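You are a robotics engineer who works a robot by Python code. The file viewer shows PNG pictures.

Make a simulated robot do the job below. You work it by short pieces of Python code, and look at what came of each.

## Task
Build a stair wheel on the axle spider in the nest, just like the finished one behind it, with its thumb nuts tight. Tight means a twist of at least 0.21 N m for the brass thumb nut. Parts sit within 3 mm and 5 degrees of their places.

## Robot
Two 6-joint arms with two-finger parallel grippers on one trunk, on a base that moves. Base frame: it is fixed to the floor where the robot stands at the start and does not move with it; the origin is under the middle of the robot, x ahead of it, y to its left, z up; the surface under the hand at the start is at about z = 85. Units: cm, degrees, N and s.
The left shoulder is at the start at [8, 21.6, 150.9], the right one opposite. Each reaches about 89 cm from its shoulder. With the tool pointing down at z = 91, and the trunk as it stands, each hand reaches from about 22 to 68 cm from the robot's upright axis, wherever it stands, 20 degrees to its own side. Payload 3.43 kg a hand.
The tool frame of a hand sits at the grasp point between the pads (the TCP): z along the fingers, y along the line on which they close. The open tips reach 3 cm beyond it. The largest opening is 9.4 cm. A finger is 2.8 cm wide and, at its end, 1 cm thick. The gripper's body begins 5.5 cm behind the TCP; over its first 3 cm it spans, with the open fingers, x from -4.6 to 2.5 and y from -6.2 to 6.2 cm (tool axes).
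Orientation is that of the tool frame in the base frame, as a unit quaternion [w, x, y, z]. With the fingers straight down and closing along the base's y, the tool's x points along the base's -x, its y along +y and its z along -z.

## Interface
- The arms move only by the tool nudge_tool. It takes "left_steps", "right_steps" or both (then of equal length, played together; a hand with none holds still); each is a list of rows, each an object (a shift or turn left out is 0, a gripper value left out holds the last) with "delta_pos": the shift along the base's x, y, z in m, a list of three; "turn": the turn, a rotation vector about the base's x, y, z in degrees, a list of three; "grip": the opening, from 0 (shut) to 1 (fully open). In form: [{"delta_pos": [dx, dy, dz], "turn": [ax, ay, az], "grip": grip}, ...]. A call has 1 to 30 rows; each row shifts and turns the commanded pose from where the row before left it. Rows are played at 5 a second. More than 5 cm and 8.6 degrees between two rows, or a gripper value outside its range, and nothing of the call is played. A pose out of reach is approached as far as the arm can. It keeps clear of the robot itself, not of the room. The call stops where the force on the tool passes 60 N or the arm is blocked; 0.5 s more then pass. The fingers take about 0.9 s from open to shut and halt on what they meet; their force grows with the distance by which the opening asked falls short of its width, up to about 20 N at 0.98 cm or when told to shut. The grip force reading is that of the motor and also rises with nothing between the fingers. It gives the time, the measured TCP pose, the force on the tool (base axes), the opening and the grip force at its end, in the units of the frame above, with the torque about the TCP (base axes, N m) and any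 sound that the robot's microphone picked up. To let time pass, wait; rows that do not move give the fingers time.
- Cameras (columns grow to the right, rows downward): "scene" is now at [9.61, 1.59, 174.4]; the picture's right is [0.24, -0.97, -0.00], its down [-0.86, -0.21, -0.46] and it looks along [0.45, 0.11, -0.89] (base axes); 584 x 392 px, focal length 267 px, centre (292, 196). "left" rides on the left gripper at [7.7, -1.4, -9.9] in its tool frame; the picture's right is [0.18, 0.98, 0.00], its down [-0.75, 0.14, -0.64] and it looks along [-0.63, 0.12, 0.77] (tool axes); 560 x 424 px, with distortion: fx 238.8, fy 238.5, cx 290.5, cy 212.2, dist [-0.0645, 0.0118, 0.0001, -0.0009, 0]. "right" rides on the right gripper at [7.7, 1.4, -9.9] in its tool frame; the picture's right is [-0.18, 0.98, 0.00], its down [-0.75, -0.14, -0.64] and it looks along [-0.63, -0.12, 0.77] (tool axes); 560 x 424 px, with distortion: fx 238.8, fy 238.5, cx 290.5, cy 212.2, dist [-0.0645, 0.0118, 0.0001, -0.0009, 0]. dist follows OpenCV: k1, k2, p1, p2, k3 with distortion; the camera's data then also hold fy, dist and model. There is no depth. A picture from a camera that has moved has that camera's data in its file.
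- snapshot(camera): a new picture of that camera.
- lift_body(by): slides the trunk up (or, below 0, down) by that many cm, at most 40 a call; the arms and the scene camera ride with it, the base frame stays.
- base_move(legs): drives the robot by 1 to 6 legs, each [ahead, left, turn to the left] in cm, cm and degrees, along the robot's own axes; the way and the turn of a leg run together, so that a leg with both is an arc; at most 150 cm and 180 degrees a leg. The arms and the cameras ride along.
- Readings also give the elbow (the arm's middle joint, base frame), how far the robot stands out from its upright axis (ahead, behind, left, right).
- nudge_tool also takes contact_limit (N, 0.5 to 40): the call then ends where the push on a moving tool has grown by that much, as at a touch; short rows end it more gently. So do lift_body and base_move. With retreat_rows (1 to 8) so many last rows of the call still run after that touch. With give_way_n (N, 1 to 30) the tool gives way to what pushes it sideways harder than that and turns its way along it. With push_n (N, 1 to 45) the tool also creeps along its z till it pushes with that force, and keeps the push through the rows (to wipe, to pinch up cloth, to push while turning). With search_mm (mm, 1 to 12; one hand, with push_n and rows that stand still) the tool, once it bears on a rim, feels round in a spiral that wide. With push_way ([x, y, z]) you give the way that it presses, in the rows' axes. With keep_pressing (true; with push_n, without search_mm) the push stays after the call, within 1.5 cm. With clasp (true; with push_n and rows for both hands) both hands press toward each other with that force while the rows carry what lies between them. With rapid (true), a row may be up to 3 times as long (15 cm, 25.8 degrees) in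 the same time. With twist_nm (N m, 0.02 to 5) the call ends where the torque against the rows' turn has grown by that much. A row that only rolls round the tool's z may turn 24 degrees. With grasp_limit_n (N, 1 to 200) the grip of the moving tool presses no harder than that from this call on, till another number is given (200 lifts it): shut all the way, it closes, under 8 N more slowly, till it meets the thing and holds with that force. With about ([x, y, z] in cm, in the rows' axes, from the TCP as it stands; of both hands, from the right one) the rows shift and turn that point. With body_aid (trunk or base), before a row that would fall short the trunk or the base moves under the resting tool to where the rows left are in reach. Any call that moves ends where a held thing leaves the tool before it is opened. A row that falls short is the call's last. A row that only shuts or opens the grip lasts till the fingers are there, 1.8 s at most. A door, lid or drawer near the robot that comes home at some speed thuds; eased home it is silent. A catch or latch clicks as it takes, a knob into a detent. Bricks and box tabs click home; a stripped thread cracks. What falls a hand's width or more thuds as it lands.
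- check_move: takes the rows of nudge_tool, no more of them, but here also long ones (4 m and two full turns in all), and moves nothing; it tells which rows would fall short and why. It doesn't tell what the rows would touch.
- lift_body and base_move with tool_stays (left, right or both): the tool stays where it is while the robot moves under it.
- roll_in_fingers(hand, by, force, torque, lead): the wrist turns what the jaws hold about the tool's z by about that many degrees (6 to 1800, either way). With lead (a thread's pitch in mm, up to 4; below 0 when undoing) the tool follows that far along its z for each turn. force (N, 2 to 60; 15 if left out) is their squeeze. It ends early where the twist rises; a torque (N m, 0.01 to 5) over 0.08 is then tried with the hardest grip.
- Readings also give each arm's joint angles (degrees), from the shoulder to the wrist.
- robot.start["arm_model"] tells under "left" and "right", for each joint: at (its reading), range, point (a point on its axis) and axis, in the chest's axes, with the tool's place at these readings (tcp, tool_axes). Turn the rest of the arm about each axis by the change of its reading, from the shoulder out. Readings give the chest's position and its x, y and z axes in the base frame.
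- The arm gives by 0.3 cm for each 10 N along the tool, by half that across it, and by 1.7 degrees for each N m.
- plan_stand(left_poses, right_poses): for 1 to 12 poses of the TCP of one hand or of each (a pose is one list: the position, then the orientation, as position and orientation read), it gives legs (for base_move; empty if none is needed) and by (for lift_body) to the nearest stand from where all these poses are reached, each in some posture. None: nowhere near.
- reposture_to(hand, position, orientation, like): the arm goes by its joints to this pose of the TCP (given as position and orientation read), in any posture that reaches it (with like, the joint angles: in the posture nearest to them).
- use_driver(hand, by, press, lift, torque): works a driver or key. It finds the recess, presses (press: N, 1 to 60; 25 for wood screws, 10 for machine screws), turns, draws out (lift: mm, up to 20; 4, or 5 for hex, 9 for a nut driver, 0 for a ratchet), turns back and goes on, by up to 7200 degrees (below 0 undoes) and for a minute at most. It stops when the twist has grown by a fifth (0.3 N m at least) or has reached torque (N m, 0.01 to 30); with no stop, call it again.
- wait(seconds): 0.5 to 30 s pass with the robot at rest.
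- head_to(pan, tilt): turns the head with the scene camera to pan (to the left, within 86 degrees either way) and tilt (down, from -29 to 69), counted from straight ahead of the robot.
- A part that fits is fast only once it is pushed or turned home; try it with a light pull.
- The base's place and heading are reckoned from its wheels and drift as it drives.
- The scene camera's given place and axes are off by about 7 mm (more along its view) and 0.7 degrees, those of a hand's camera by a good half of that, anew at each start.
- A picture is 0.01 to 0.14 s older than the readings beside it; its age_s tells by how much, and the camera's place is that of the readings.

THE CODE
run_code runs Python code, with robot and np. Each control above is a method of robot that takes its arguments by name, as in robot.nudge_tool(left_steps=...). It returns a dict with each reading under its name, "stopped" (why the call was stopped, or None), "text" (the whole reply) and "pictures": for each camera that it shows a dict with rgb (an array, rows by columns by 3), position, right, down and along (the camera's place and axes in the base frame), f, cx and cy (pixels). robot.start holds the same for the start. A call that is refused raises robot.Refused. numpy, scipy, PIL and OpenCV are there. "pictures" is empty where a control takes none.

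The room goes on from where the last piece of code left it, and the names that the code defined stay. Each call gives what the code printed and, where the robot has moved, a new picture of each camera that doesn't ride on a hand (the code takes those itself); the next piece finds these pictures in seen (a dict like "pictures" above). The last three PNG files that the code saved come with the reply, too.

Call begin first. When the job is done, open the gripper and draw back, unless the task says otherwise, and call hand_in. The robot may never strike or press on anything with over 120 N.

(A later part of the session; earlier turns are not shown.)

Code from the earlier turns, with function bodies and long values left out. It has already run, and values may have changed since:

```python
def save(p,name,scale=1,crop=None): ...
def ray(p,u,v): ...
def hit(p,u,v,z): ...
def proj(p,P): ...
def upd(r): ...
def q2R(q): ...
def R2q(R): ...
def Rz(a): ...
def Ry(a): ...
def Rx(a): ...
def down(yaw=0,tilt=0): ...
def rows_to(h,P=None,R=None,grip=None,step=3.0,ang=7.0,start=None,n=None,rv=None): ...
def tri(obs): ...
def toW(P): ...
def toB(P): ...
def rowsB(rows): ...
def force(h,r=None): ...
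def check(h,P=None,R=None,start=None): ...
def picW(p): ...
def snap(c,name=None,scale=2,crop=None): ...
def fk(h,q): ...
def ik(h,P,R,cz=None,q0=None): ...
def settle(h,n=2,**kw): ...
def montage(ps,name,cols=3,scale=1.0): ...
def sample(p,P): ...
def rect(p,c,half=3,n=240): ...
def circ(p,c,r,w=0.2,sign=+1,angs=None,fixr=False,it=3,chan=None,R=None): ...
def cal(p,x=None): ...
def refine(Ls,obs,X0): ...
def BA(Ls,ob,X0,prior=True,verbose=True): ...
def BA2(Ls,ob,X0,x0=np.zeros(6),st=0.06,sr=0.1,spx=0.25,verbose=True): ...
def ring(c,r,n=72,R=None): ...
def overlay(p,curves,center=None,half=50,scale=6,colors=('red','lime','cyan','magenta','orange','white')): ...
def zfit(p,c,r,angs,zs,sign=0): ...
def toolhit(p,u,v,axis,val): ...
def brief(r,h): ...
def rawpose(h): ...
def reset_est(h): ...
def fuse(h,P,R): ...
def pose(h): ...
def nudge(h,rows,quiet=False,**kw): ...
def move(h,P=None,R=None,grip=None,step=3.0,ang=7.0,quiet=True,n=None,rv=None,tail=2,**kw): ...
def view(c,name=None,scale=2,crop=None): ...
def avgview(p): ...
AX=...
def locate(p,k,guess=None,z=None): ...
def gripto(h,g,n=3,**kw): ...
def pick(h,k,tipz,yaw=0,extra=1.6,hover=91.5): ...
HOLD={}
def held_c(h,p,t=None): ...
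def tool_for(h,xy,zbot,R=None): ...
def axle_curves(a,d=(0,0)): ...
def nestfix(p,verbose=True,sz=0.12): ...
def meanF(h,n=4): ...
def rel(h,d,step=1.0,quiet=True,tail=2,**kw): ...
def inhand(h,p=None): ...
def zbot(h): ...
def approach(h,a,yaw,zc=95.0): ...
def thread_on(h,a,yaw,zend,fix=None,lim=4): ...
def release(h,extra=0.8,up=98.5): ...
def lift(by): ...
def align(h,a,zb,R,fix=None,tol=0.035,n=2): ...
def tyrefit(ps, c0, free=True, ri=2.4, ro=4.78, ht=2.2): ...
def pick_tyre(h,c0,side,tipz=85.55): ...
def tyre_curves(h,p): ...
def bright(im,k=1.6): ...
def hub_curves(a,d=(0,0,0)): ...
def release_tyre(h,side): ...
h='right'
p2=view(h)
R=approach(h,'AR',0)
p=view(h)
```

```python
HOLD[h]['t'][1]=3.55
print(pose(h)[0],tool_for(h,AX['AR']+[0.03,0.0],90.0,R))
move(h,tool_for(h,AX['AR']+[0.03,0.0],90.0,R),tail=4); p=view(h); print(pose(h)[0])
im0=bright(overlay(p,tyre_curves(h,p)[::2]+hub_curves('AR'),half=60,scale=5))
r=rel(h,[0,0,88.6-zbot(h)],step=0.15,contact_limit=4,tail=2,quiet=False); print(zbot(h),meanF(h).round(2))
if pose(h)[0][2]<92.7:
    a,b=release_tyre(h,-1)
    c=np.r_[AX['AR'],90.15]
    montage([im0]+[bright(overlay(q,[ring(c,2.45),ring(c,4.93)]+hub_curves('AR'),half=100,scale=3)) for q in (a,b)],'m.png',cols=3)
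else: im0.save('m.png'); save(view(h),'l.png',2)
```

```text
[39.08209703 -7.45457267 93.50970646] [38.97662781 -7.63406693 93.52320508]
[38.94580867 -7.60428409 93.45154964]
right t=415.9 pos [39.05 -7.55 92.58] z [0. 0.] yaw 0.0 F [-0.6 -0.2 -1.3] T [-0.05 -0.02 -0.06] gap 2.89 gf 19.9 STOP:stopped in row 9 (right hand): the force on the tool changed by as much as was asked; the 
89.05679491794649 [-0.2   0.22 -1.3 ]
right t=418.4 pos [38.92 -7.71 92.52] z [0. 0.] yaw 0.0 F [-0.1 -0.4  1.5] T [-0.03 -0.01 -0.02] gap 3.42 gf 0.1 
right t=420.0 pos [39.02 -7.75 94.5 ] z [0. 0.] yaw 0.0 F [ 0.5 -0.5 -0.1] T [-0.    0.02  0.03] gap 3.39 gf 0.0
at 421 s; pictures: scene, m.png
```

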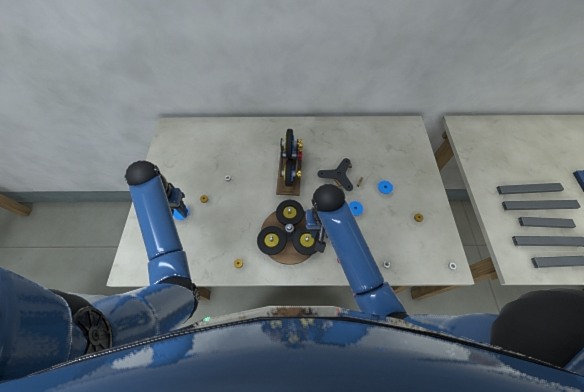

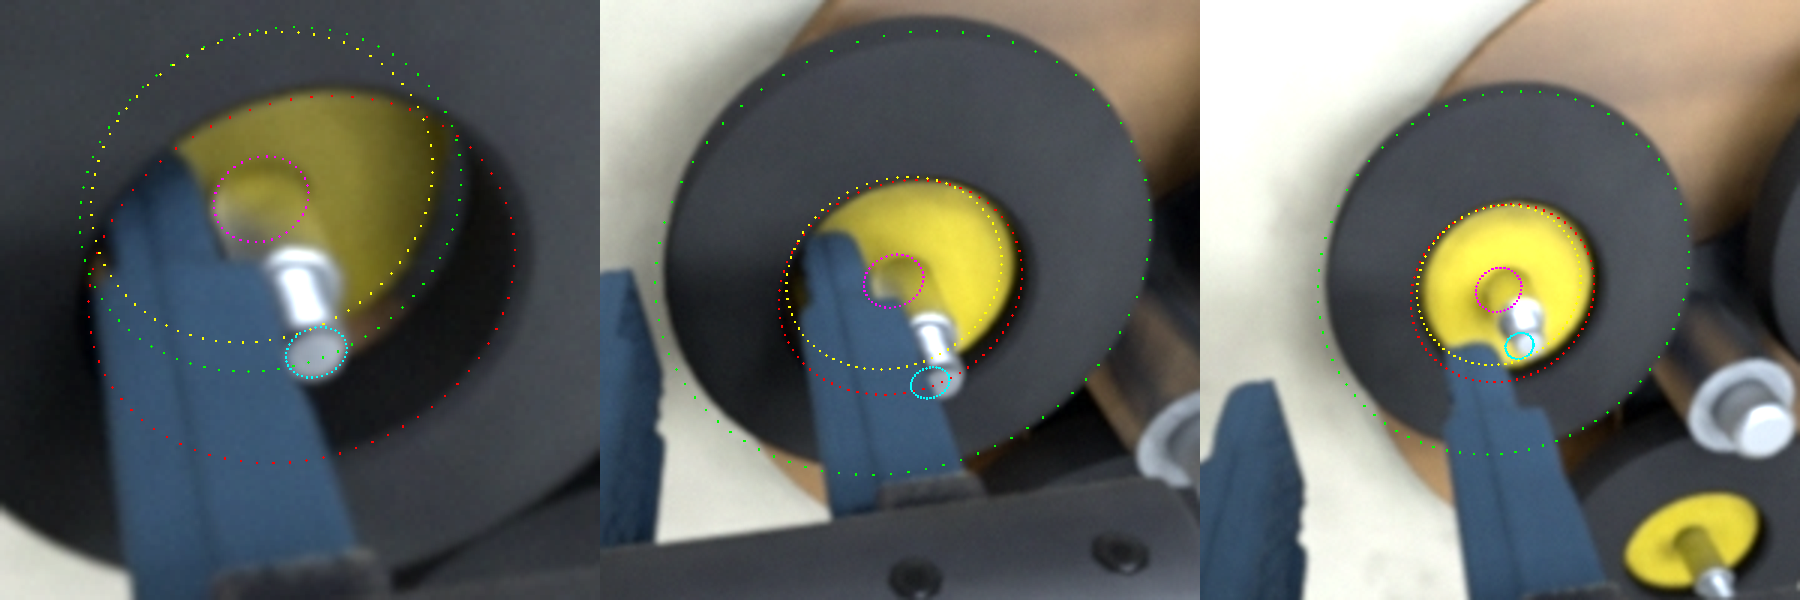

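```python
def tipfind(p,a,rng=0.3,z=93.05,chan=[1,0,0],r=0.34):
    g=np.arange(-rng,rng+1e-6,0.02); A=np.radians(np.arange(0,360,15))
    DX,DY=np.meshgrid(g,g,indexing='ij'); C=np.stack([AX[a][0]+DX,AX[a][1]+DY,np.full_like(DX,z)],-1)
    U=np.stack([np.cos(A),np.sin(A),0*A],1)
    si=sample(p,C[:,:,None,:]+U*(r-0.08))@np.array(chan); so=sample(p,C[:,:,None,:]+U*(r+0.1))@np.array(chan)
    df=si-so; sc=np.mean(np.sign(df)*np.sqrt(abs(df)),-1)
    i,j=np.unravel_index(sc.argmax(),sc.shape)
    return np.array([g[i],g[j],0]),sc.max()
p=pick(h,'blue1',85.7,hover=92); p,c=inhand(h,p)
R=approach(h,'AR',0); p,c=inhand(h)
move(h,tool_for(h,AX['AR'],93.5,R),tail=3)
r=rel(h,[0,0,91.95-zbot(h)],step=0.2,contact_limit=3,tail=4,quiet=False)
p=view(h); d,sc=tipfind(p,'AR'); print(d,sc,(tool_for(h,AX['AR']+d[:2],92,R)-pose(h)[0]))
montage([overlay(p,[ring(held_c(h,p),2.8),ring(held_c(h,p),.625)],half=90,scale=4),bright(overlay(p,axle_curves('AR',d[:2])[:1]+[ring(held_c(h,p),.625)],half=30,scale=12))],'m.png',cols=2)
```

```text
found [ 52.28 -22.22  86.2 ] 0.606 0.006
low [ 52.26 -22.25  86.2 ] 0.614 0.006 tool [ 52.28 -22.22  88.7 ]
right t=426.5 pos [ 52.27 -22.1   88.69] z [ 0.002 -0.004] yaw -0.2 F [0.5 0.3 0.3] T [-0.    0.01  0.01] gap 5.65 gf 19.8 
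in hand [0.007 0.025 2.496] 0.615 0.006
in hand [-0.001  0.022  2.496] 0.616 0.006
right t=434.4 pos [38.96 -4.16 95.65] z [0.002 0.002] yaw 0.0 F [-0.6 -0.   1.2] T [-0.01  0.03 -0.01] gap 5.65 gf 20.2 
[-0.1   0.16  0.  ] 6.49876678593196 [-0.07837412  0.1856501   0.0614507 ]
at 434 s; pictures: scene, m.png
```

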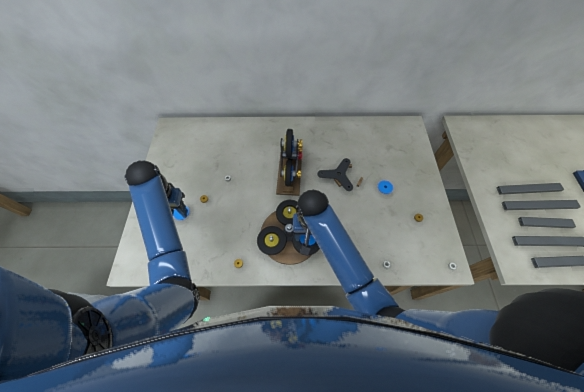

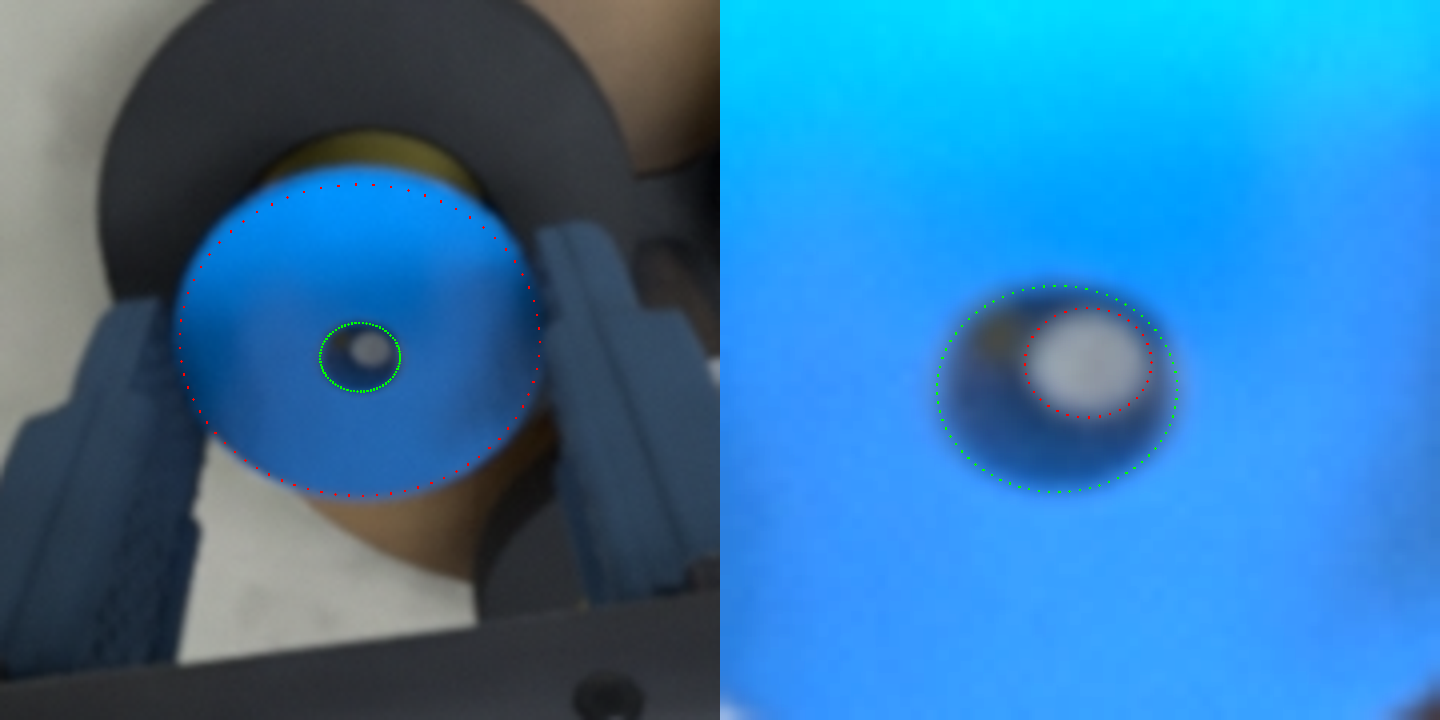

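```python
ZT={'left':93.05,'right':92.97}
def tipfix_for(a,chan=[1,0,0]):
    def f(p):
        d,sc=tipfind(p,a,z=ZT[p['cam']],chan=chan); print('tip',d.round(2),round(sc,1)); return d if sc>1.5 else None
    return f
def down_over_shoulder(h,a,R,zend,chan=[1,0,0]):
    ims=[]
    def shot(p,d):
        d=np.zeros(3) if d is None else d
        ims.append(bright(overlay(p,[ring(np.r_[AX[a]+d[:2],ZT[h]],.33,36),ring(held_c(h,p),.625)],half=40,scale=6),1.4)); montage(ims[-6:],'m.png')
    for attempt in range(3):
        p,d=align(h,a,92.0,R,tipfix_for(a,chan),n=3); shot(p,d)
        r=rel(h,[0,0,91.2-zbot(h)],step=0.12,contact_limit=4)
        if not r['stopped']: break
        print('stopped at',zbot(h)); shot(view(h),None)
        rel(h,[0,0,0.2],tail=3)
    else: return False
    print('on; F',meanF(h).round(2))
    r=rel(h,[0,0,zend-zbot(h)],step=0.2,contact_limit=5); print('zbot',round(zbot(h),2),'F',meanF(h).round(2))
    shot(view(h),None); return True
ok=down_over_shoulder(h,'AR',R,89.1); print(ok); save(view(h),'l.png',2)
```

```text
tip [-0.04  0.14  0.  ] 6.3
  err [-0.012  0.171]
tip [-0.04  0.16  0.  ] 6.9
  err [-0.014  0.073]
tip [0.04 0.14 0.  ] 6.6
  err [ 0.11  -0.043]
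right t=440.1 pos [39.04 -3.89 95.53] z [-0.     0.002] yaw 0.0 F [-0.8 -0.1  1. ] T [-0.    0.01 -0.01] gap 5.65 gf 20.0 STOP:stopped in row 5 (right hand): the force on the tool changed by as much as was asked; the 
stopped at 91.83433451891133
tip [-0.02  0.16  0.  ] 6.5
  err [-0.021 -0.002]
on; F [-0.55 -0.33 -0.23]
right t=447.4 pos [39.06 -3.9  93.34] z [-0.     0.002] yaw 0.0 F [-1.1 -0.6  0.5] T [-0.    0.01  0.  ] gap 5.65 gf 20.0 STOP:stopped in row 11 (right hand): the force on the tool changed by as much as was asked; the
zbot 89.64 F [-0.27 -0.49  0.51]
True
at 448 s; pictures: scene, m.png, l.png
```

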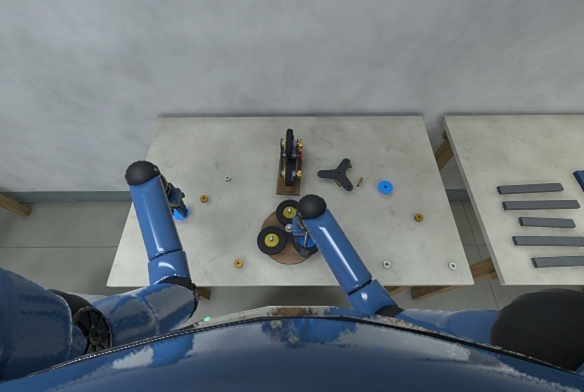

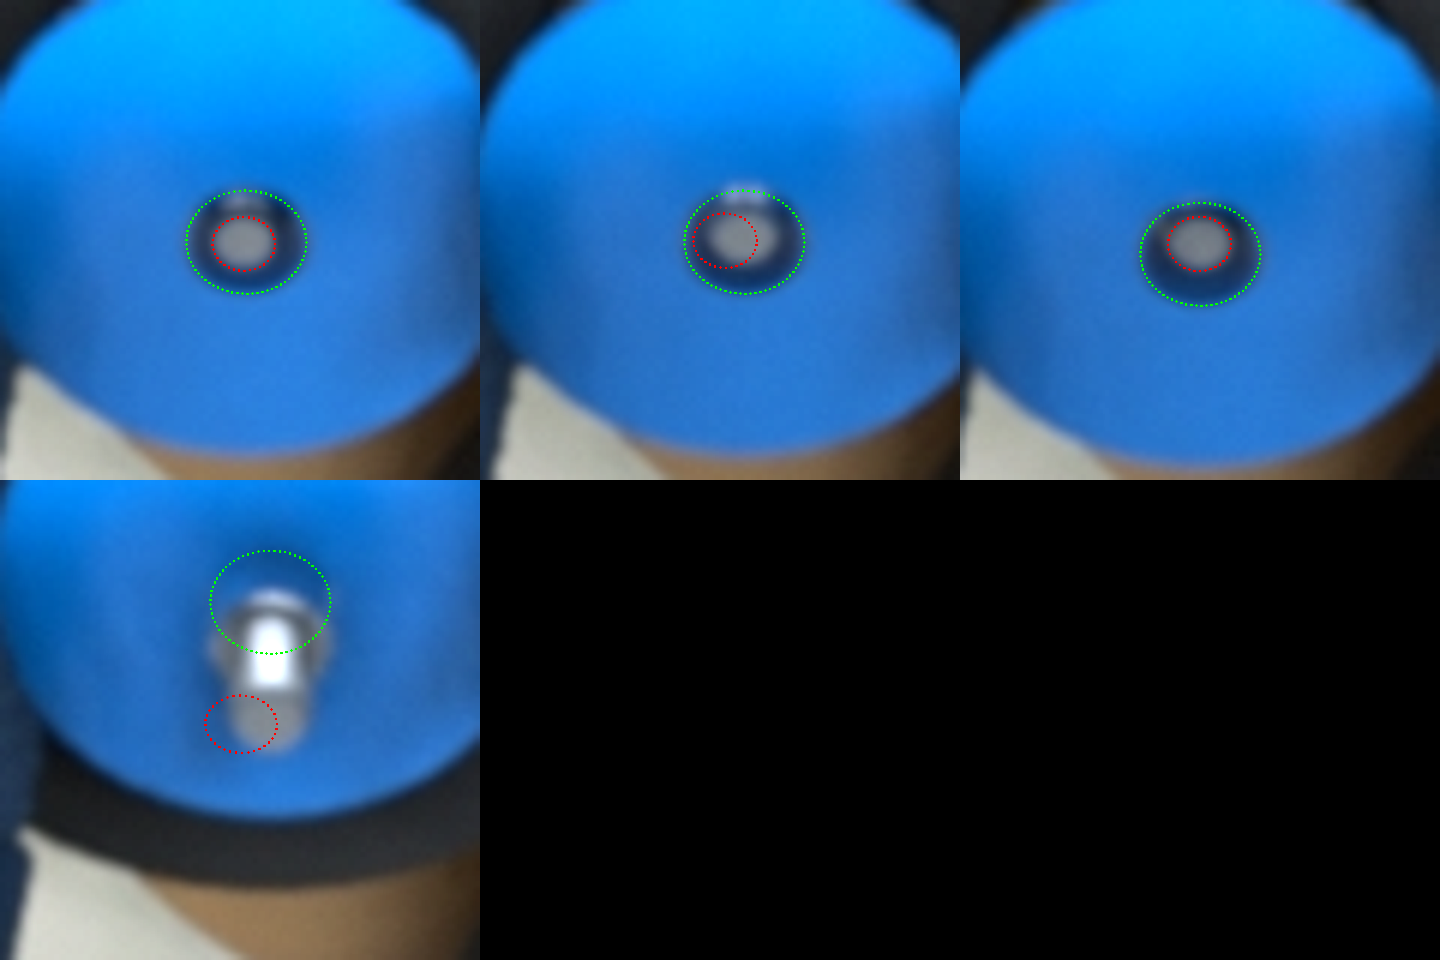

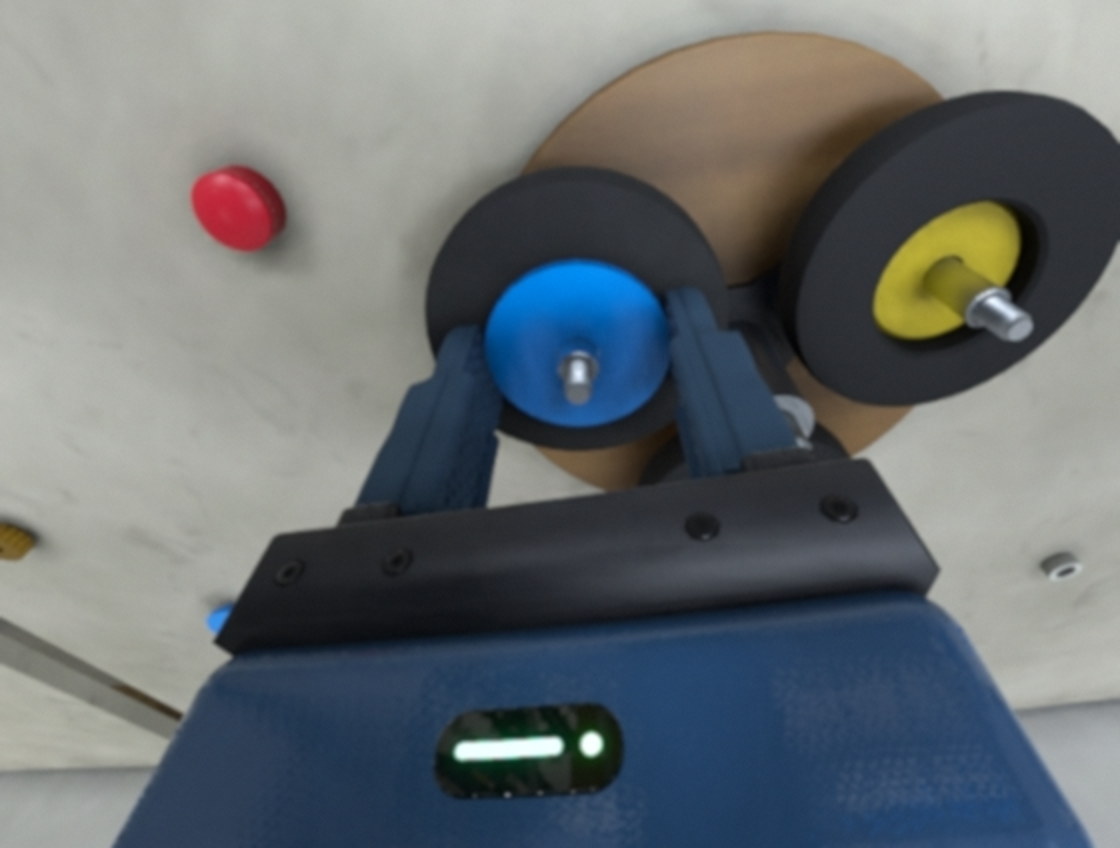

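```python
def press_cap(h,gap=2.6,lim=10,z0=94.3):
    gripto(h,(5.7+0.7)/9.4); P=pose(h)[0]
    move(h,[P[0],P[1],z0],step=1); gripto(h,gap/9.4)
    r=move(h,[P[0],P[1],93.0],step=0.1,contact_limit=lim); print('tips at',round(pose(h)[0][2]-3,2),meanF(h).round(1))
    move(h,[P[0],P[1],98.5],step=2); return view(h)
p=press_cap(h); save(p,'l.png',2)
```

```text
right t=455.0 pos [39.09 -3.9  93.65] z [-0.     0.002] yaw 0.0 F [ 1.3 -0.2  1.9] T [-0.01 -0.01 -0.01] gap 2.56 gf 0.1 STOP:stopped in row 11 (right hand): the force on the tool changed by as much as was asked; the
   >> {'heard': 'snap'}
tips at 90.65 [ 0.4 -0.2  1.1]
at 457 s; pictures: scene, l.png
```

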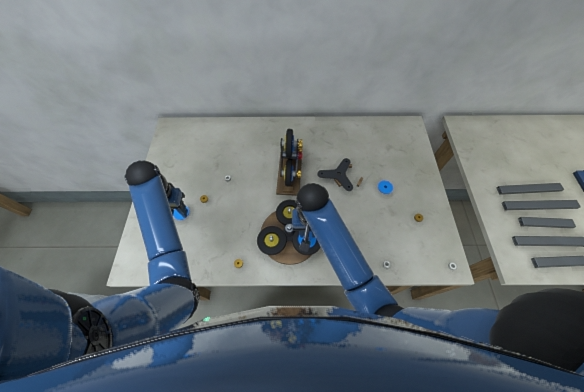

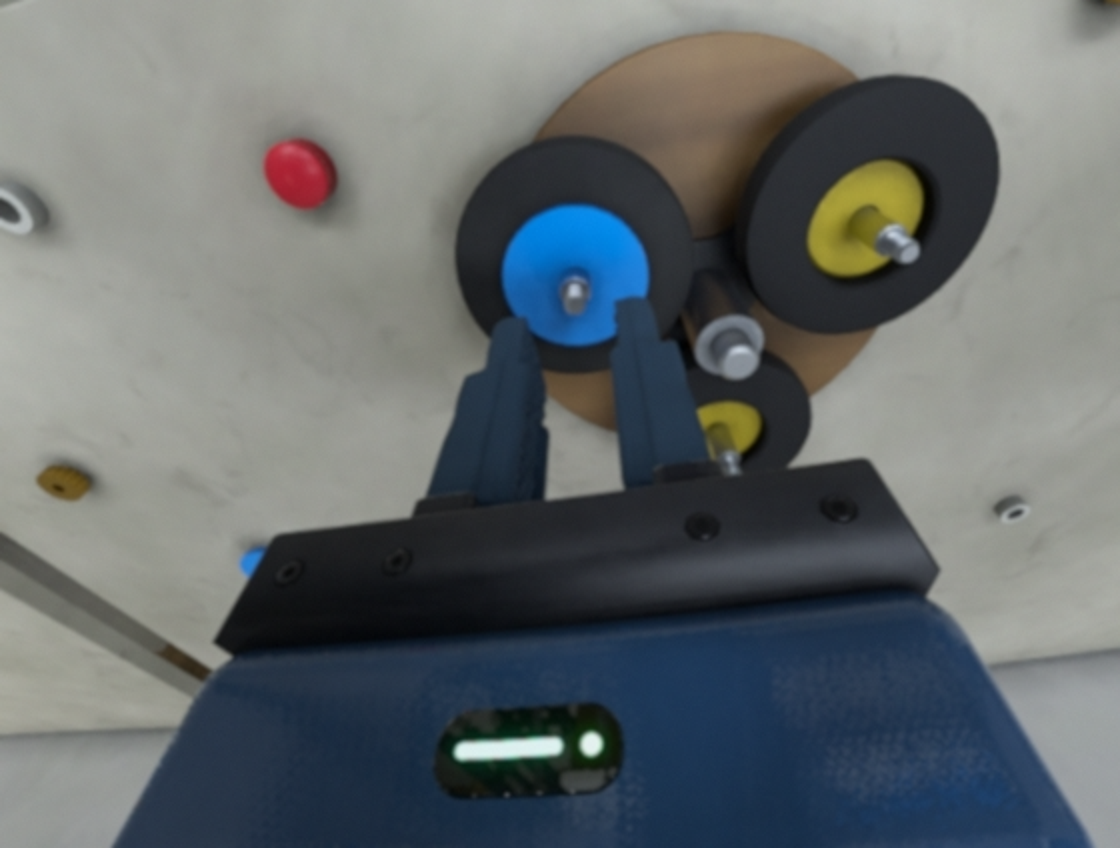

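```python
P=pose(h)[0]; move(h,[P[0],P[1],94.2],step=1.5)
r=move(h,[P[0],P[1],92.8],step=0.1,contact_limit=18); print('tips at',round(pose(h)[0][2]-3,2))
move(h,[P[0],P[1],98.5],step=2)
AX['AR']=AX['AR']+[0,0.1]
move(h,[54,-32,99])
lift(-6)
p=pick(h,'blue2',85.72,hover=92); p,c=inhand(h,p)
move(h,[55,-32,93.5])
lift(6)
R=approach(h,'AF',0); p,c=inhand(h)
move(h,tool_for(h,AX['AF'],93.5,R),tail=3)
r=rel(h,[0,0,92.0-zbot(h)],step=0.2,contact_limit=3,tail=4,quiet=False)
if not r['stopped']: ok=down_over_shoulder(h,'AF',R,89.1); print(ok)
save(view(h),'l.png',2)
```

```text
right t=461.4 pos [39.1  -3.97 93.71] z [-0.     0.002] yaw 0.0 F [ 0.7 -0.1  1.1] T [ 0.04 -0.04  0.  ] gap 2.56 gf 0.0 STOP:stopped in row 14 (right hand): the force on the tool changed by as much as was asked; the
tips at 90.71
chest 144.84 None [46.  38.3 92.5] [ 53.9 -32.   92.9]
found [ 61.4  -34.79  86.2 ] 0.612 0.009
low [ 61.4  -34.84  86.2 ] 0.616 0.006 tool [ 61.46 -34.79  88.72]
right t=472.5 pos [ 61.51 -34.8   88.67] z [ 0.    -0.002] yaw -0.2 F [0.3 0.8 0.3] T [-0.01 -0.03  0.03] gap 5.69 gf 20.7 
in hand [0.049 0.025 2.484] 0.612 0.006
chest 150.65 None [45.9 38.2 98.2] [ 55.  -32.1  99.4]
in hand [0.045 0.028 2.484] 0.611 0.006
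right t=482.7 pos [49.24  1.88 95.75] z [ 0.002 -0.004] yaw 0.2 F [0.3 0.6 0.6] T [-0.02  0.03  0.  ] gap 5.69 gf 19.9 
tip [-0.08  0.02  0.  ] 6.9
  err [-0.064 -0.007]
tip [0.02 0.02 0.  ] 6.8
  err [ 0.053 -0.014]
tip [0.06 0.02 0.  ] 7.0
  err [ 0.053 -0.004]
right t=488.4 pos [49.26  1.8  95.39] z [ 0.    -0.004] yaw 0.2 F [0.9 0.8 0.5] T [-0.01 -0.   -0.01] gap 5.69 gf 20.1 STOP:stopped in row 5 (right hand): the force on the tool changed by as much as was asked; the 
stopped at 91.70573692120203
tip [0.02 0.02 0.  ] 7.4
  err [0.007 0.048]
tip [0.02 0.04 0.  ] 7.3
  err [0.002 0.043]
tip [0.02 0.06 0.  ] 7.1
  err [-0.001  0.046]
right t=495.0 pos [49.24  1.92 95.47] z [ 0.    -0.004] yaw 0.2 F [-0.9 -0.   0.4] T [-0.02  0.03  0.02] gap 5.69 gf 20.1 STOP:stopped in row 5 (right hand): the force on the tool changed by as much as was asked; the 
stopped at 91.78573692120203
tip [0.02 0.02 0.  ] 7.1
  err [-0.018 -0.054]
tip [ 0.   -0.02  0.  ] 7.0
  err [-0.021 -0.046]
tip [0.04 0.04 0.  ] 7.4
  err [-0.022  0.042]
on; F [-0.83 -0.32  0.01]
right t=505.8 pos [49.25  2.03 93.34] z [ 0.    -0.004] yaw 0.2 F [-0.6 -0.2  0.9] T [-0.01  0.02 -0.02] gap 5.69 gf 20.2 STOP:stopped in row 12 (right hand): the force on the tool changed by as much as was asked; the
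zbot 89.66 F [-0.75 -0.47  1.46]
True
at 507 s; pictures: scene, m.png, l.png
```

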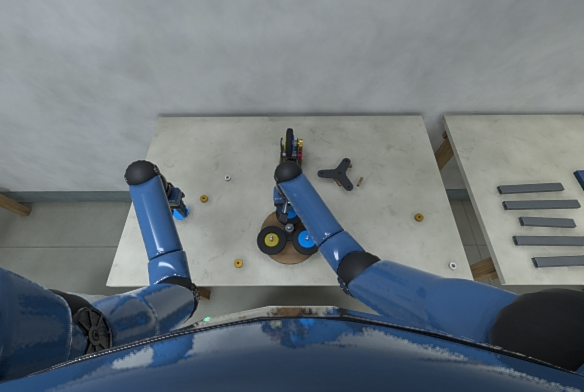

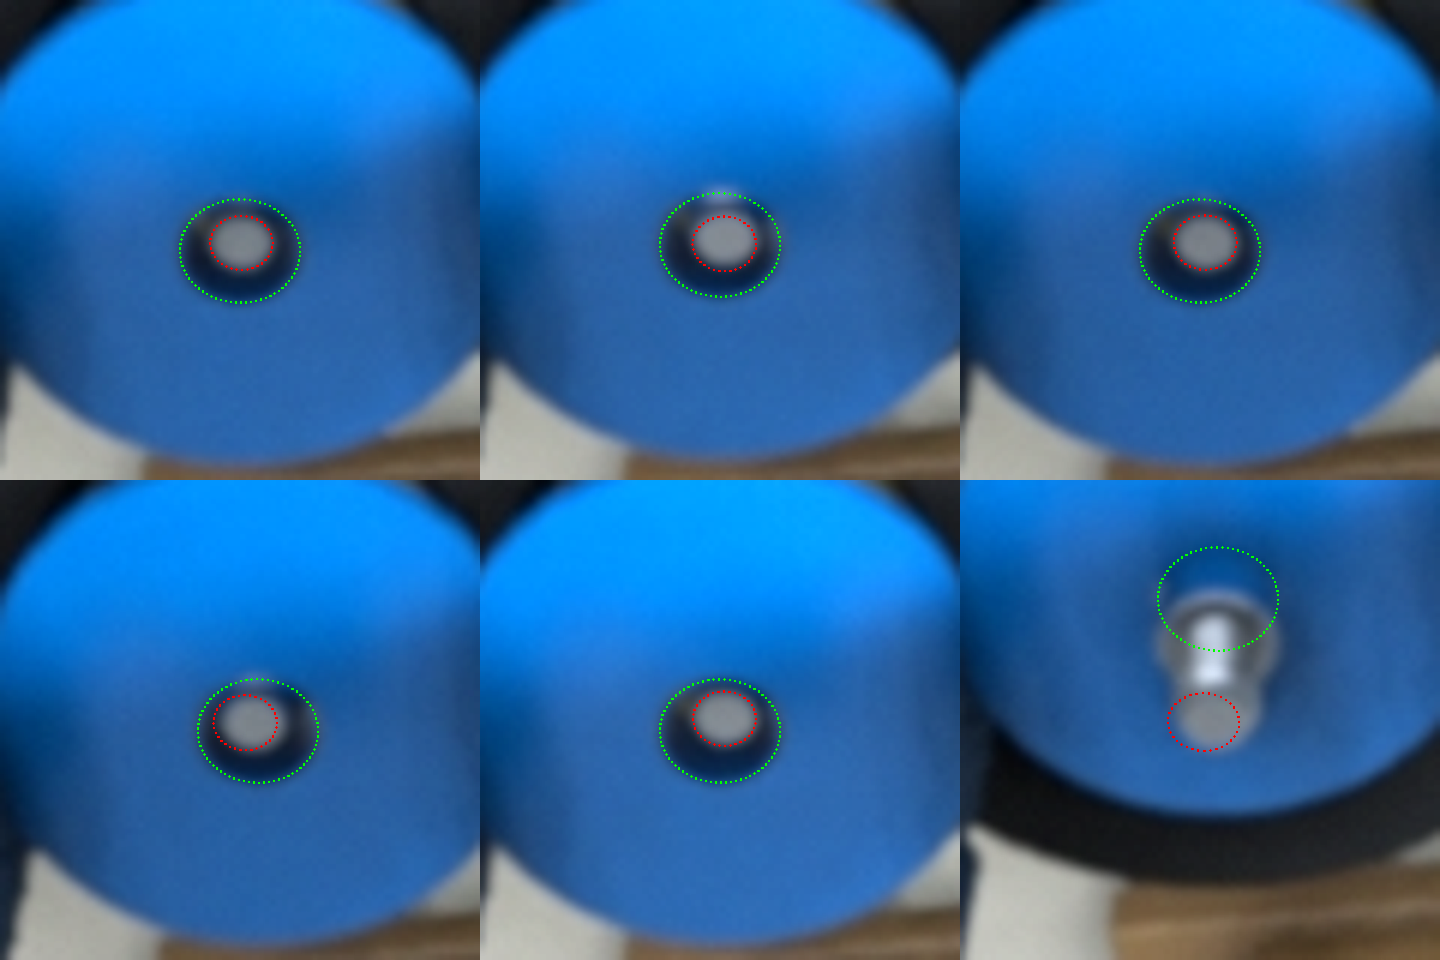

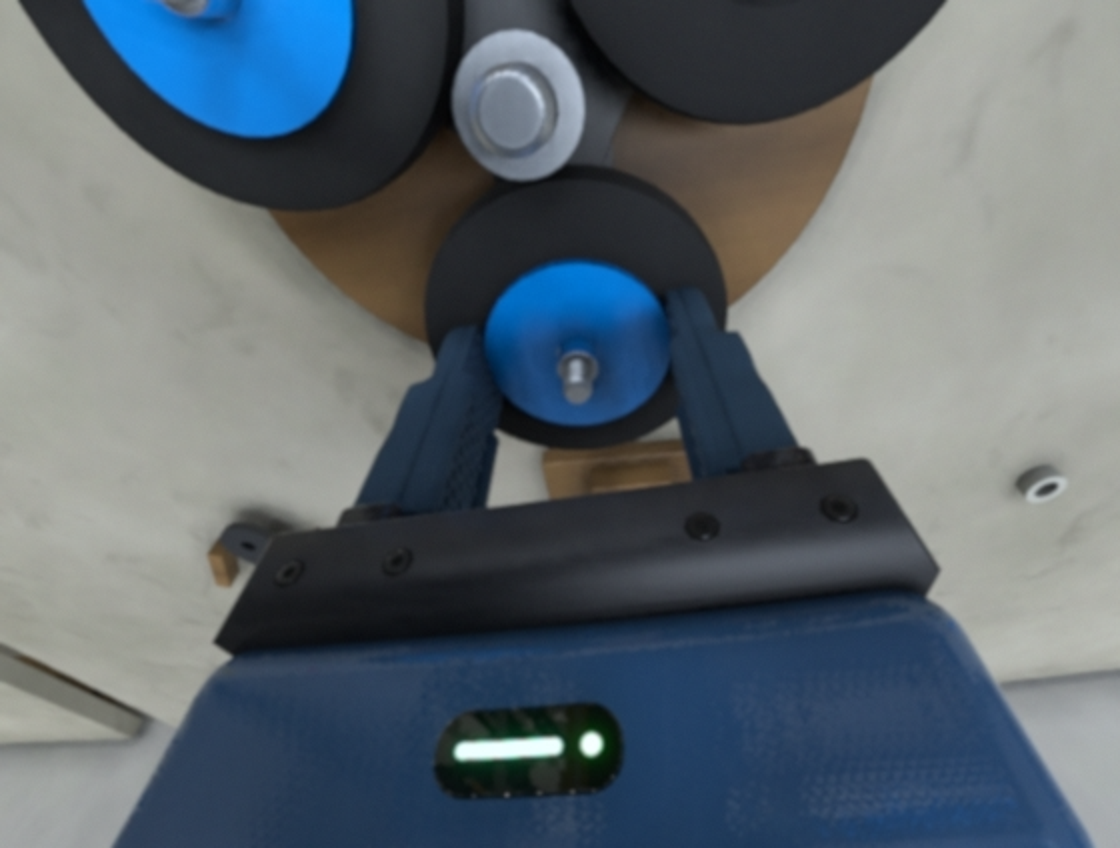

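```python
def trim(h,dx,dy,dz=0.0,up=0.3):
    return nudge(h,[{'delta_pos':[dx/100,dy/100,up/100]},{},{'delta_pos':[0,0,(dz-up)/200]},{'delta_pos':[0,0,(dz-up)/200]},{},{},{},{}],quiet=True)
def align(h,a,zb,R,fix=None,tol=0.04,n=2):
    d=np.zeros(3); settle(h,2)
    for i in range(n):
        p=view(h); d_=(fix or nestfix)(p)
        if d_ is None: print('no fix'); return p,None
        d=d_; T=tool_for(h,AX[a]+d[:2],zb,R); err=(T-pose(h)[0])[:2]; print('  err',err.round(3))
        if np.linalg.norm(err)<tol: break
        assert np.linalg.norm(err)<0.5
        trim(h,0.8*err[0],0.8*err[1])
    return p,d
p=press_cap(h,lim=12)
move('right',[40,-34,98.5])
h='left'
p=pick(h,'blue3',85.72,hover=92); p,c=inhand(h,p)
R=approach(h,'AL',0); p,c=inhand(h)
move(h,tool_for(h,AX['AL'],93.5,R),tail=3)
r=rel(h,[0,0,92.05-zbot(h)],step=0.2,contact_limit=3,tail=4,quiet=False)
if not r['stopped']: ok=down_over_shoulder(h,'AL',R,89.1); print(ok)
save(view(h),'l.png',2)
```

```text
right t=513.3 pos [49.31  1.8  93.67] z [ 0.    -0.004] yaw 0.2 F [ 1.4 -0.1  0.9] T [-0.   -0.04  0.  ] gap 2.59 gf 0.0 STOP:stopped in row 12 (right hand): the force on the tool changed by as much as was asked; the
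   >> {'heard': 'snap'}
tips at 90.67 [0.4 0.2 1. ]
found [50.74 41.79 86.2 ] 0.629 0.007
low [50.78 41.89 86.2 ] 0.636 0.004 tool [50.78 41.75 88.68]
left t=524.3 pos [50.81 41.85 88.79] z [-0.006 -0.001] yaw 0.0 F [-0.2 -0.1  0. ] T [0.01 0.03 0.02] gap 5.62 gf 20.2 
in hand [-0.009  0.004  2.548] 0.639 0.004
in hand [-0.012  0.01   2.548] 0.636 0.005
left t=533.9 pos [38.97  7.62 95.9 ] z [-0.006  0.001] yaw 0.0 F [ 0.9  0.3 -0.7] T [-0.01 -0.01 -0.01] gap 5.62 gf 20.2 
tip [0.14 0.1  0.  ] 6.5
  err [0.121 0.147]
tip [0.12 0.1  0.  ] 7.1
  err [0.041 0.015]
tip [0.06 0.12 0.  ] 6.3
  err [-0.036  0.022]
on; F [-0.24 -0.27 -0.38]
left t=545.5 pos [39.08  7.84 93.28] z [-0.004  0.003] yaw 0.0 F [ 0.6 -0.9  1.8] T [-0.01  0.05  0.02] gap 5.62 gf 19.7 STOP:stopped in row 12 (left hand): the force on the tool changed by as much as was asked; the 
zbot 89.53 F [ 0.39 -0.21  1.38]
True
at 546 s; pictures: scene, m.png, l.png
```

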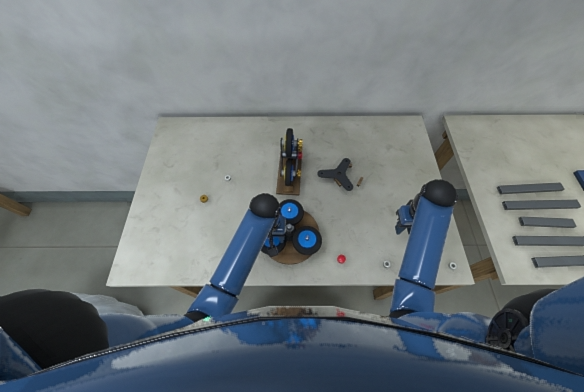

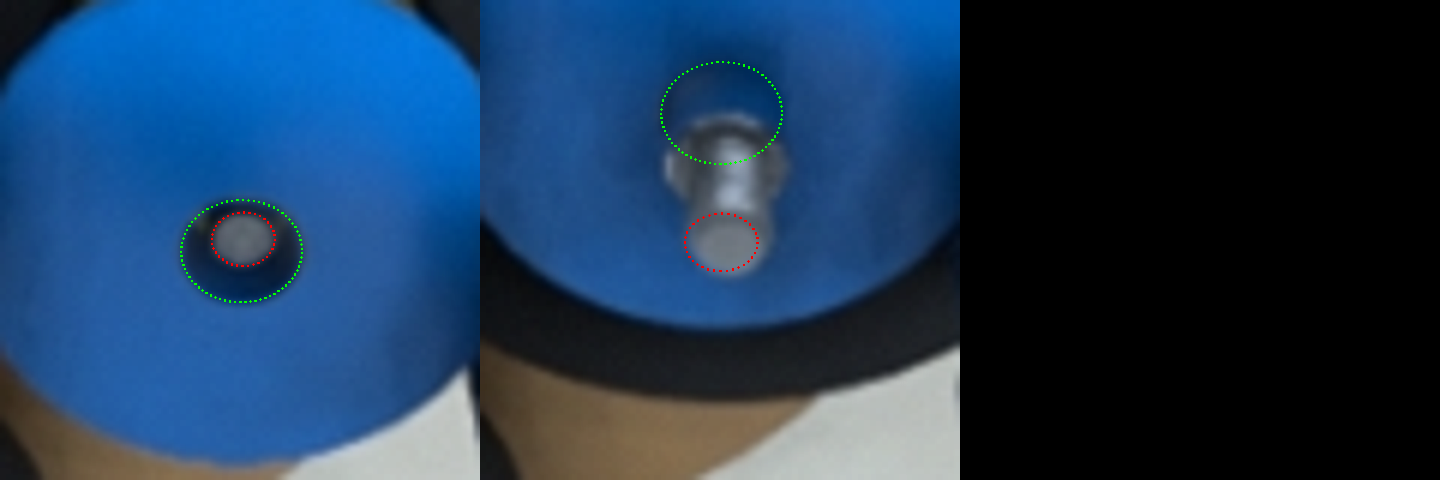

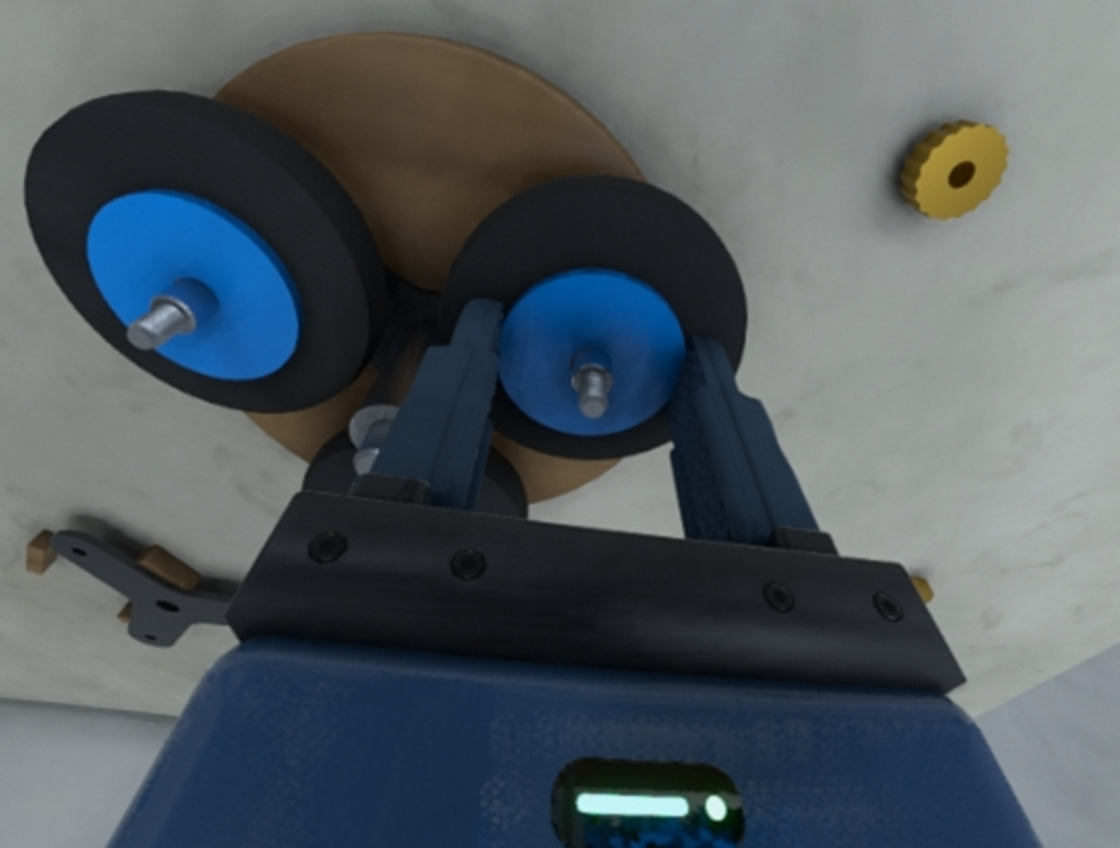

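```python
p=press_cap(h,lim=12)
AX['AL']=AX['AL']+[0.07,0.08]
move('right',[42,-34,103]); move(h,[54,26,102])
lift(-9)
print(ik('left',[65.9,26.5,91.5],down()),ik('left',[65.9,26.5,88.3],down()))
p=pick(h,'sp4',85.3); p,c=inhand(h,p)
move(h,[55,26,92])
lift(9)
R=approach(h,'AL',0)
move(h,tool_for(h,AX['AL'],93.5,R),tail=3)
r=rel(h,[0,0,92.1-zbot(h)],step=0.2,contact_limit=3,tail=4,quiet=False)
p=view(h); d,sc=tipfind(p,'AL'); print(d,sc,(tool_for(h,AX['AL']+d[:2],92,R)-pose(h)[0]))
bright(overlay(p,axle_curves('AL',d[:2])[:1]+[ring(held_c(h,p),.625)],half=40,scale=10)).save('l.png')
```

```text
left t=553.2 pos [39.03  7.92 93.63] z [-0.004  0.003] yaw 0.0 F [-0.3 -0.2  2.1] T [ 0.02 -0.03 -0.01] gap 2.6 gf 0.1 STOP:stopped in row 13 (left hand): the force on the tool changed by as much as was asked; the 
   >> {'heard': 'snap'}
tips at 90.63 [-0.1  0.1  1.1]
chest 141.69 None [54.  26.1 93. ] [ 42.1 -34.   94.1]
(np.True_, array([  5.,  41.,   0.,  47.,   0., -88.,  -5.]), 0.0) (np.True_, array([  5.,  43.,   0.,  37.,   0., -80.,  -5.]), 0.0)
found [65.78 26.51 86.  ] 0.631 0.007
low [65.78 26.45 86.  ] 0.636 0.006 tool [65.75 26.5  88.28]
left t=565.8 pos [65.87 26.41 88.22] z [-0.002 -0.   ] yaw -0.5 F [-0.1 -0.2 -0.3] T [ 0.   -0.02 -0.01] gap 2.08 gf 20.3 
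in hand [ 0.05  -0.008  2.244] 0.625 0.038
chest 150.68 None [ 55.   26.1 100.8] [ 42.1 -33.9 102.9]
left t=575.8 pos [38.99  7.9  95.38] z [0.002 0.   ] yaw 0.5 F [0.3 0.3 0.3] T [ 0.02 -0.03 -0.01] gap 2.08 gf 20.4 
[0.14 0.1  0.  ] 4.714236742281646 [ 0.16112165  0.08768249 -0.14186088]
at 576 s; pictures: scene, l.png
```

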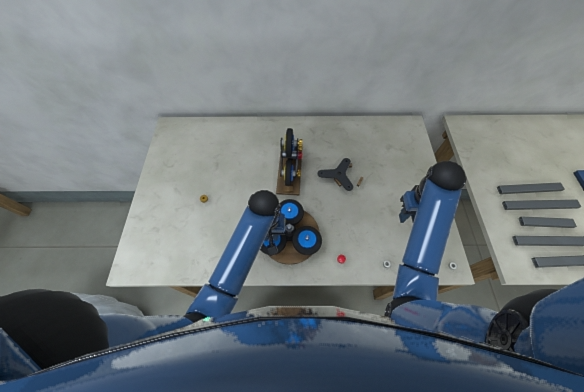

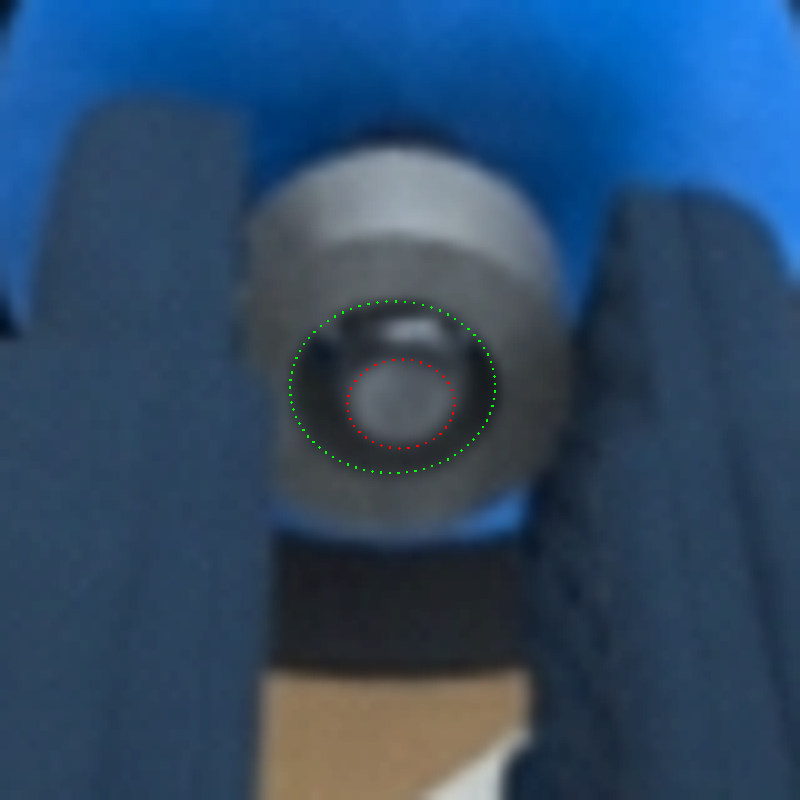

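```python
ok=down_over_shoulder(h,'AL',R,90.3); print(ok)
assert ok
p=release(h); save(p,'l.png',2)
move('left',[44,36,99])
def upper_spacer(h,k,a):
    p=pick(h,k,85.3); p,c=inhand(h,p)
    R=approach(h,a,0)
    move(h,tool_for(h,AX[a],93.5,R),tail=3)
    r=rel(h,[0,0,92.05-zbot(h)],step=0.2,contact_limit=3,tail=4,quiet=False)
    assert not r['stopped']
    ok=down_over_shoulder(h,a,R,90.3); print(ok); assert ok
    return release(h)
h='right'
move(h,[34,-31,97])
p=upper_spacer(h,'sp2','AF'); save(p,'r.png',2)
```

```text
tip [0.14 0.1  0.  ] 4.8
  err [0.161 0.088]
tip [0.02 0.04 0.  ] 5.3
  err [-0.047 -0.01 ]
tip [0.02 0.02 0.  ] 5.2
  err [ 0.01  -0.002]
on; F [-0.05 -0.   -0.05]
left t=584.3 pos [39.12  7.81 93.86] z [0.002 0.   ] yaw 0.5 F [-0.7  0.2  1.5] T [ 0.03  0.01 -0.03] gap 2.08 gf 19.6 STOP:stopped in row 5 (left hand): the force on the tool changed by as much as was asked; the c
zbot 90.62 F [0.22 0.16 0.72]
True
found [ 31.73 -30.41  86.  ] 0.61 0.007
low [ 31.71 -30.42  86.  ] 0.619 0.005 tool [ 31.7  -30.37  88.29]
right t=597.3 pos [ 31.69 -30.44  88.22] z [-0.002  0.002] yaw 0.0 F [0.6 0.4 0.4] T [-0.02  0.05  0.02] gap 2.06 gf 20.1 
in hand [0.05  0.077 2.265] 0.625 0.047
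right t=606.8 pos [49.17  1.9  95.3 ] z [0. 0.] yaw 0.0 F [ 0.  -0.2 -0.2] T [-0.01 -0.02  0.01] gap 2.06 gf 20.1 
tip [0.1  0.04 0.  ] 3.7
  err [0.098 0.005]
tip [0.04 0.04 0.  ] 3.6
  err [-0.091  0.018]
tip [0.04 0.04 0.  ] 3.7
  err [ 0.002 -0.009]
on; F [-0.65  2.98  0.28]
right t=615.2 pos [49.28  1.93 94.08] z [-0.     0.002] yaw -0.1 F [-0.  -0.2  0. ] T [0.04 0.05 0.01] gap 2.06 gf 20.1 STOP:stopped in row 5 (right hand): the force on the tool changed by as much as was asked; the 
zbot 90.82 F [-0.66 -0.04  0.9 ]
True
at 619 s; pictures: scene, l.png, m.png, r.png
```

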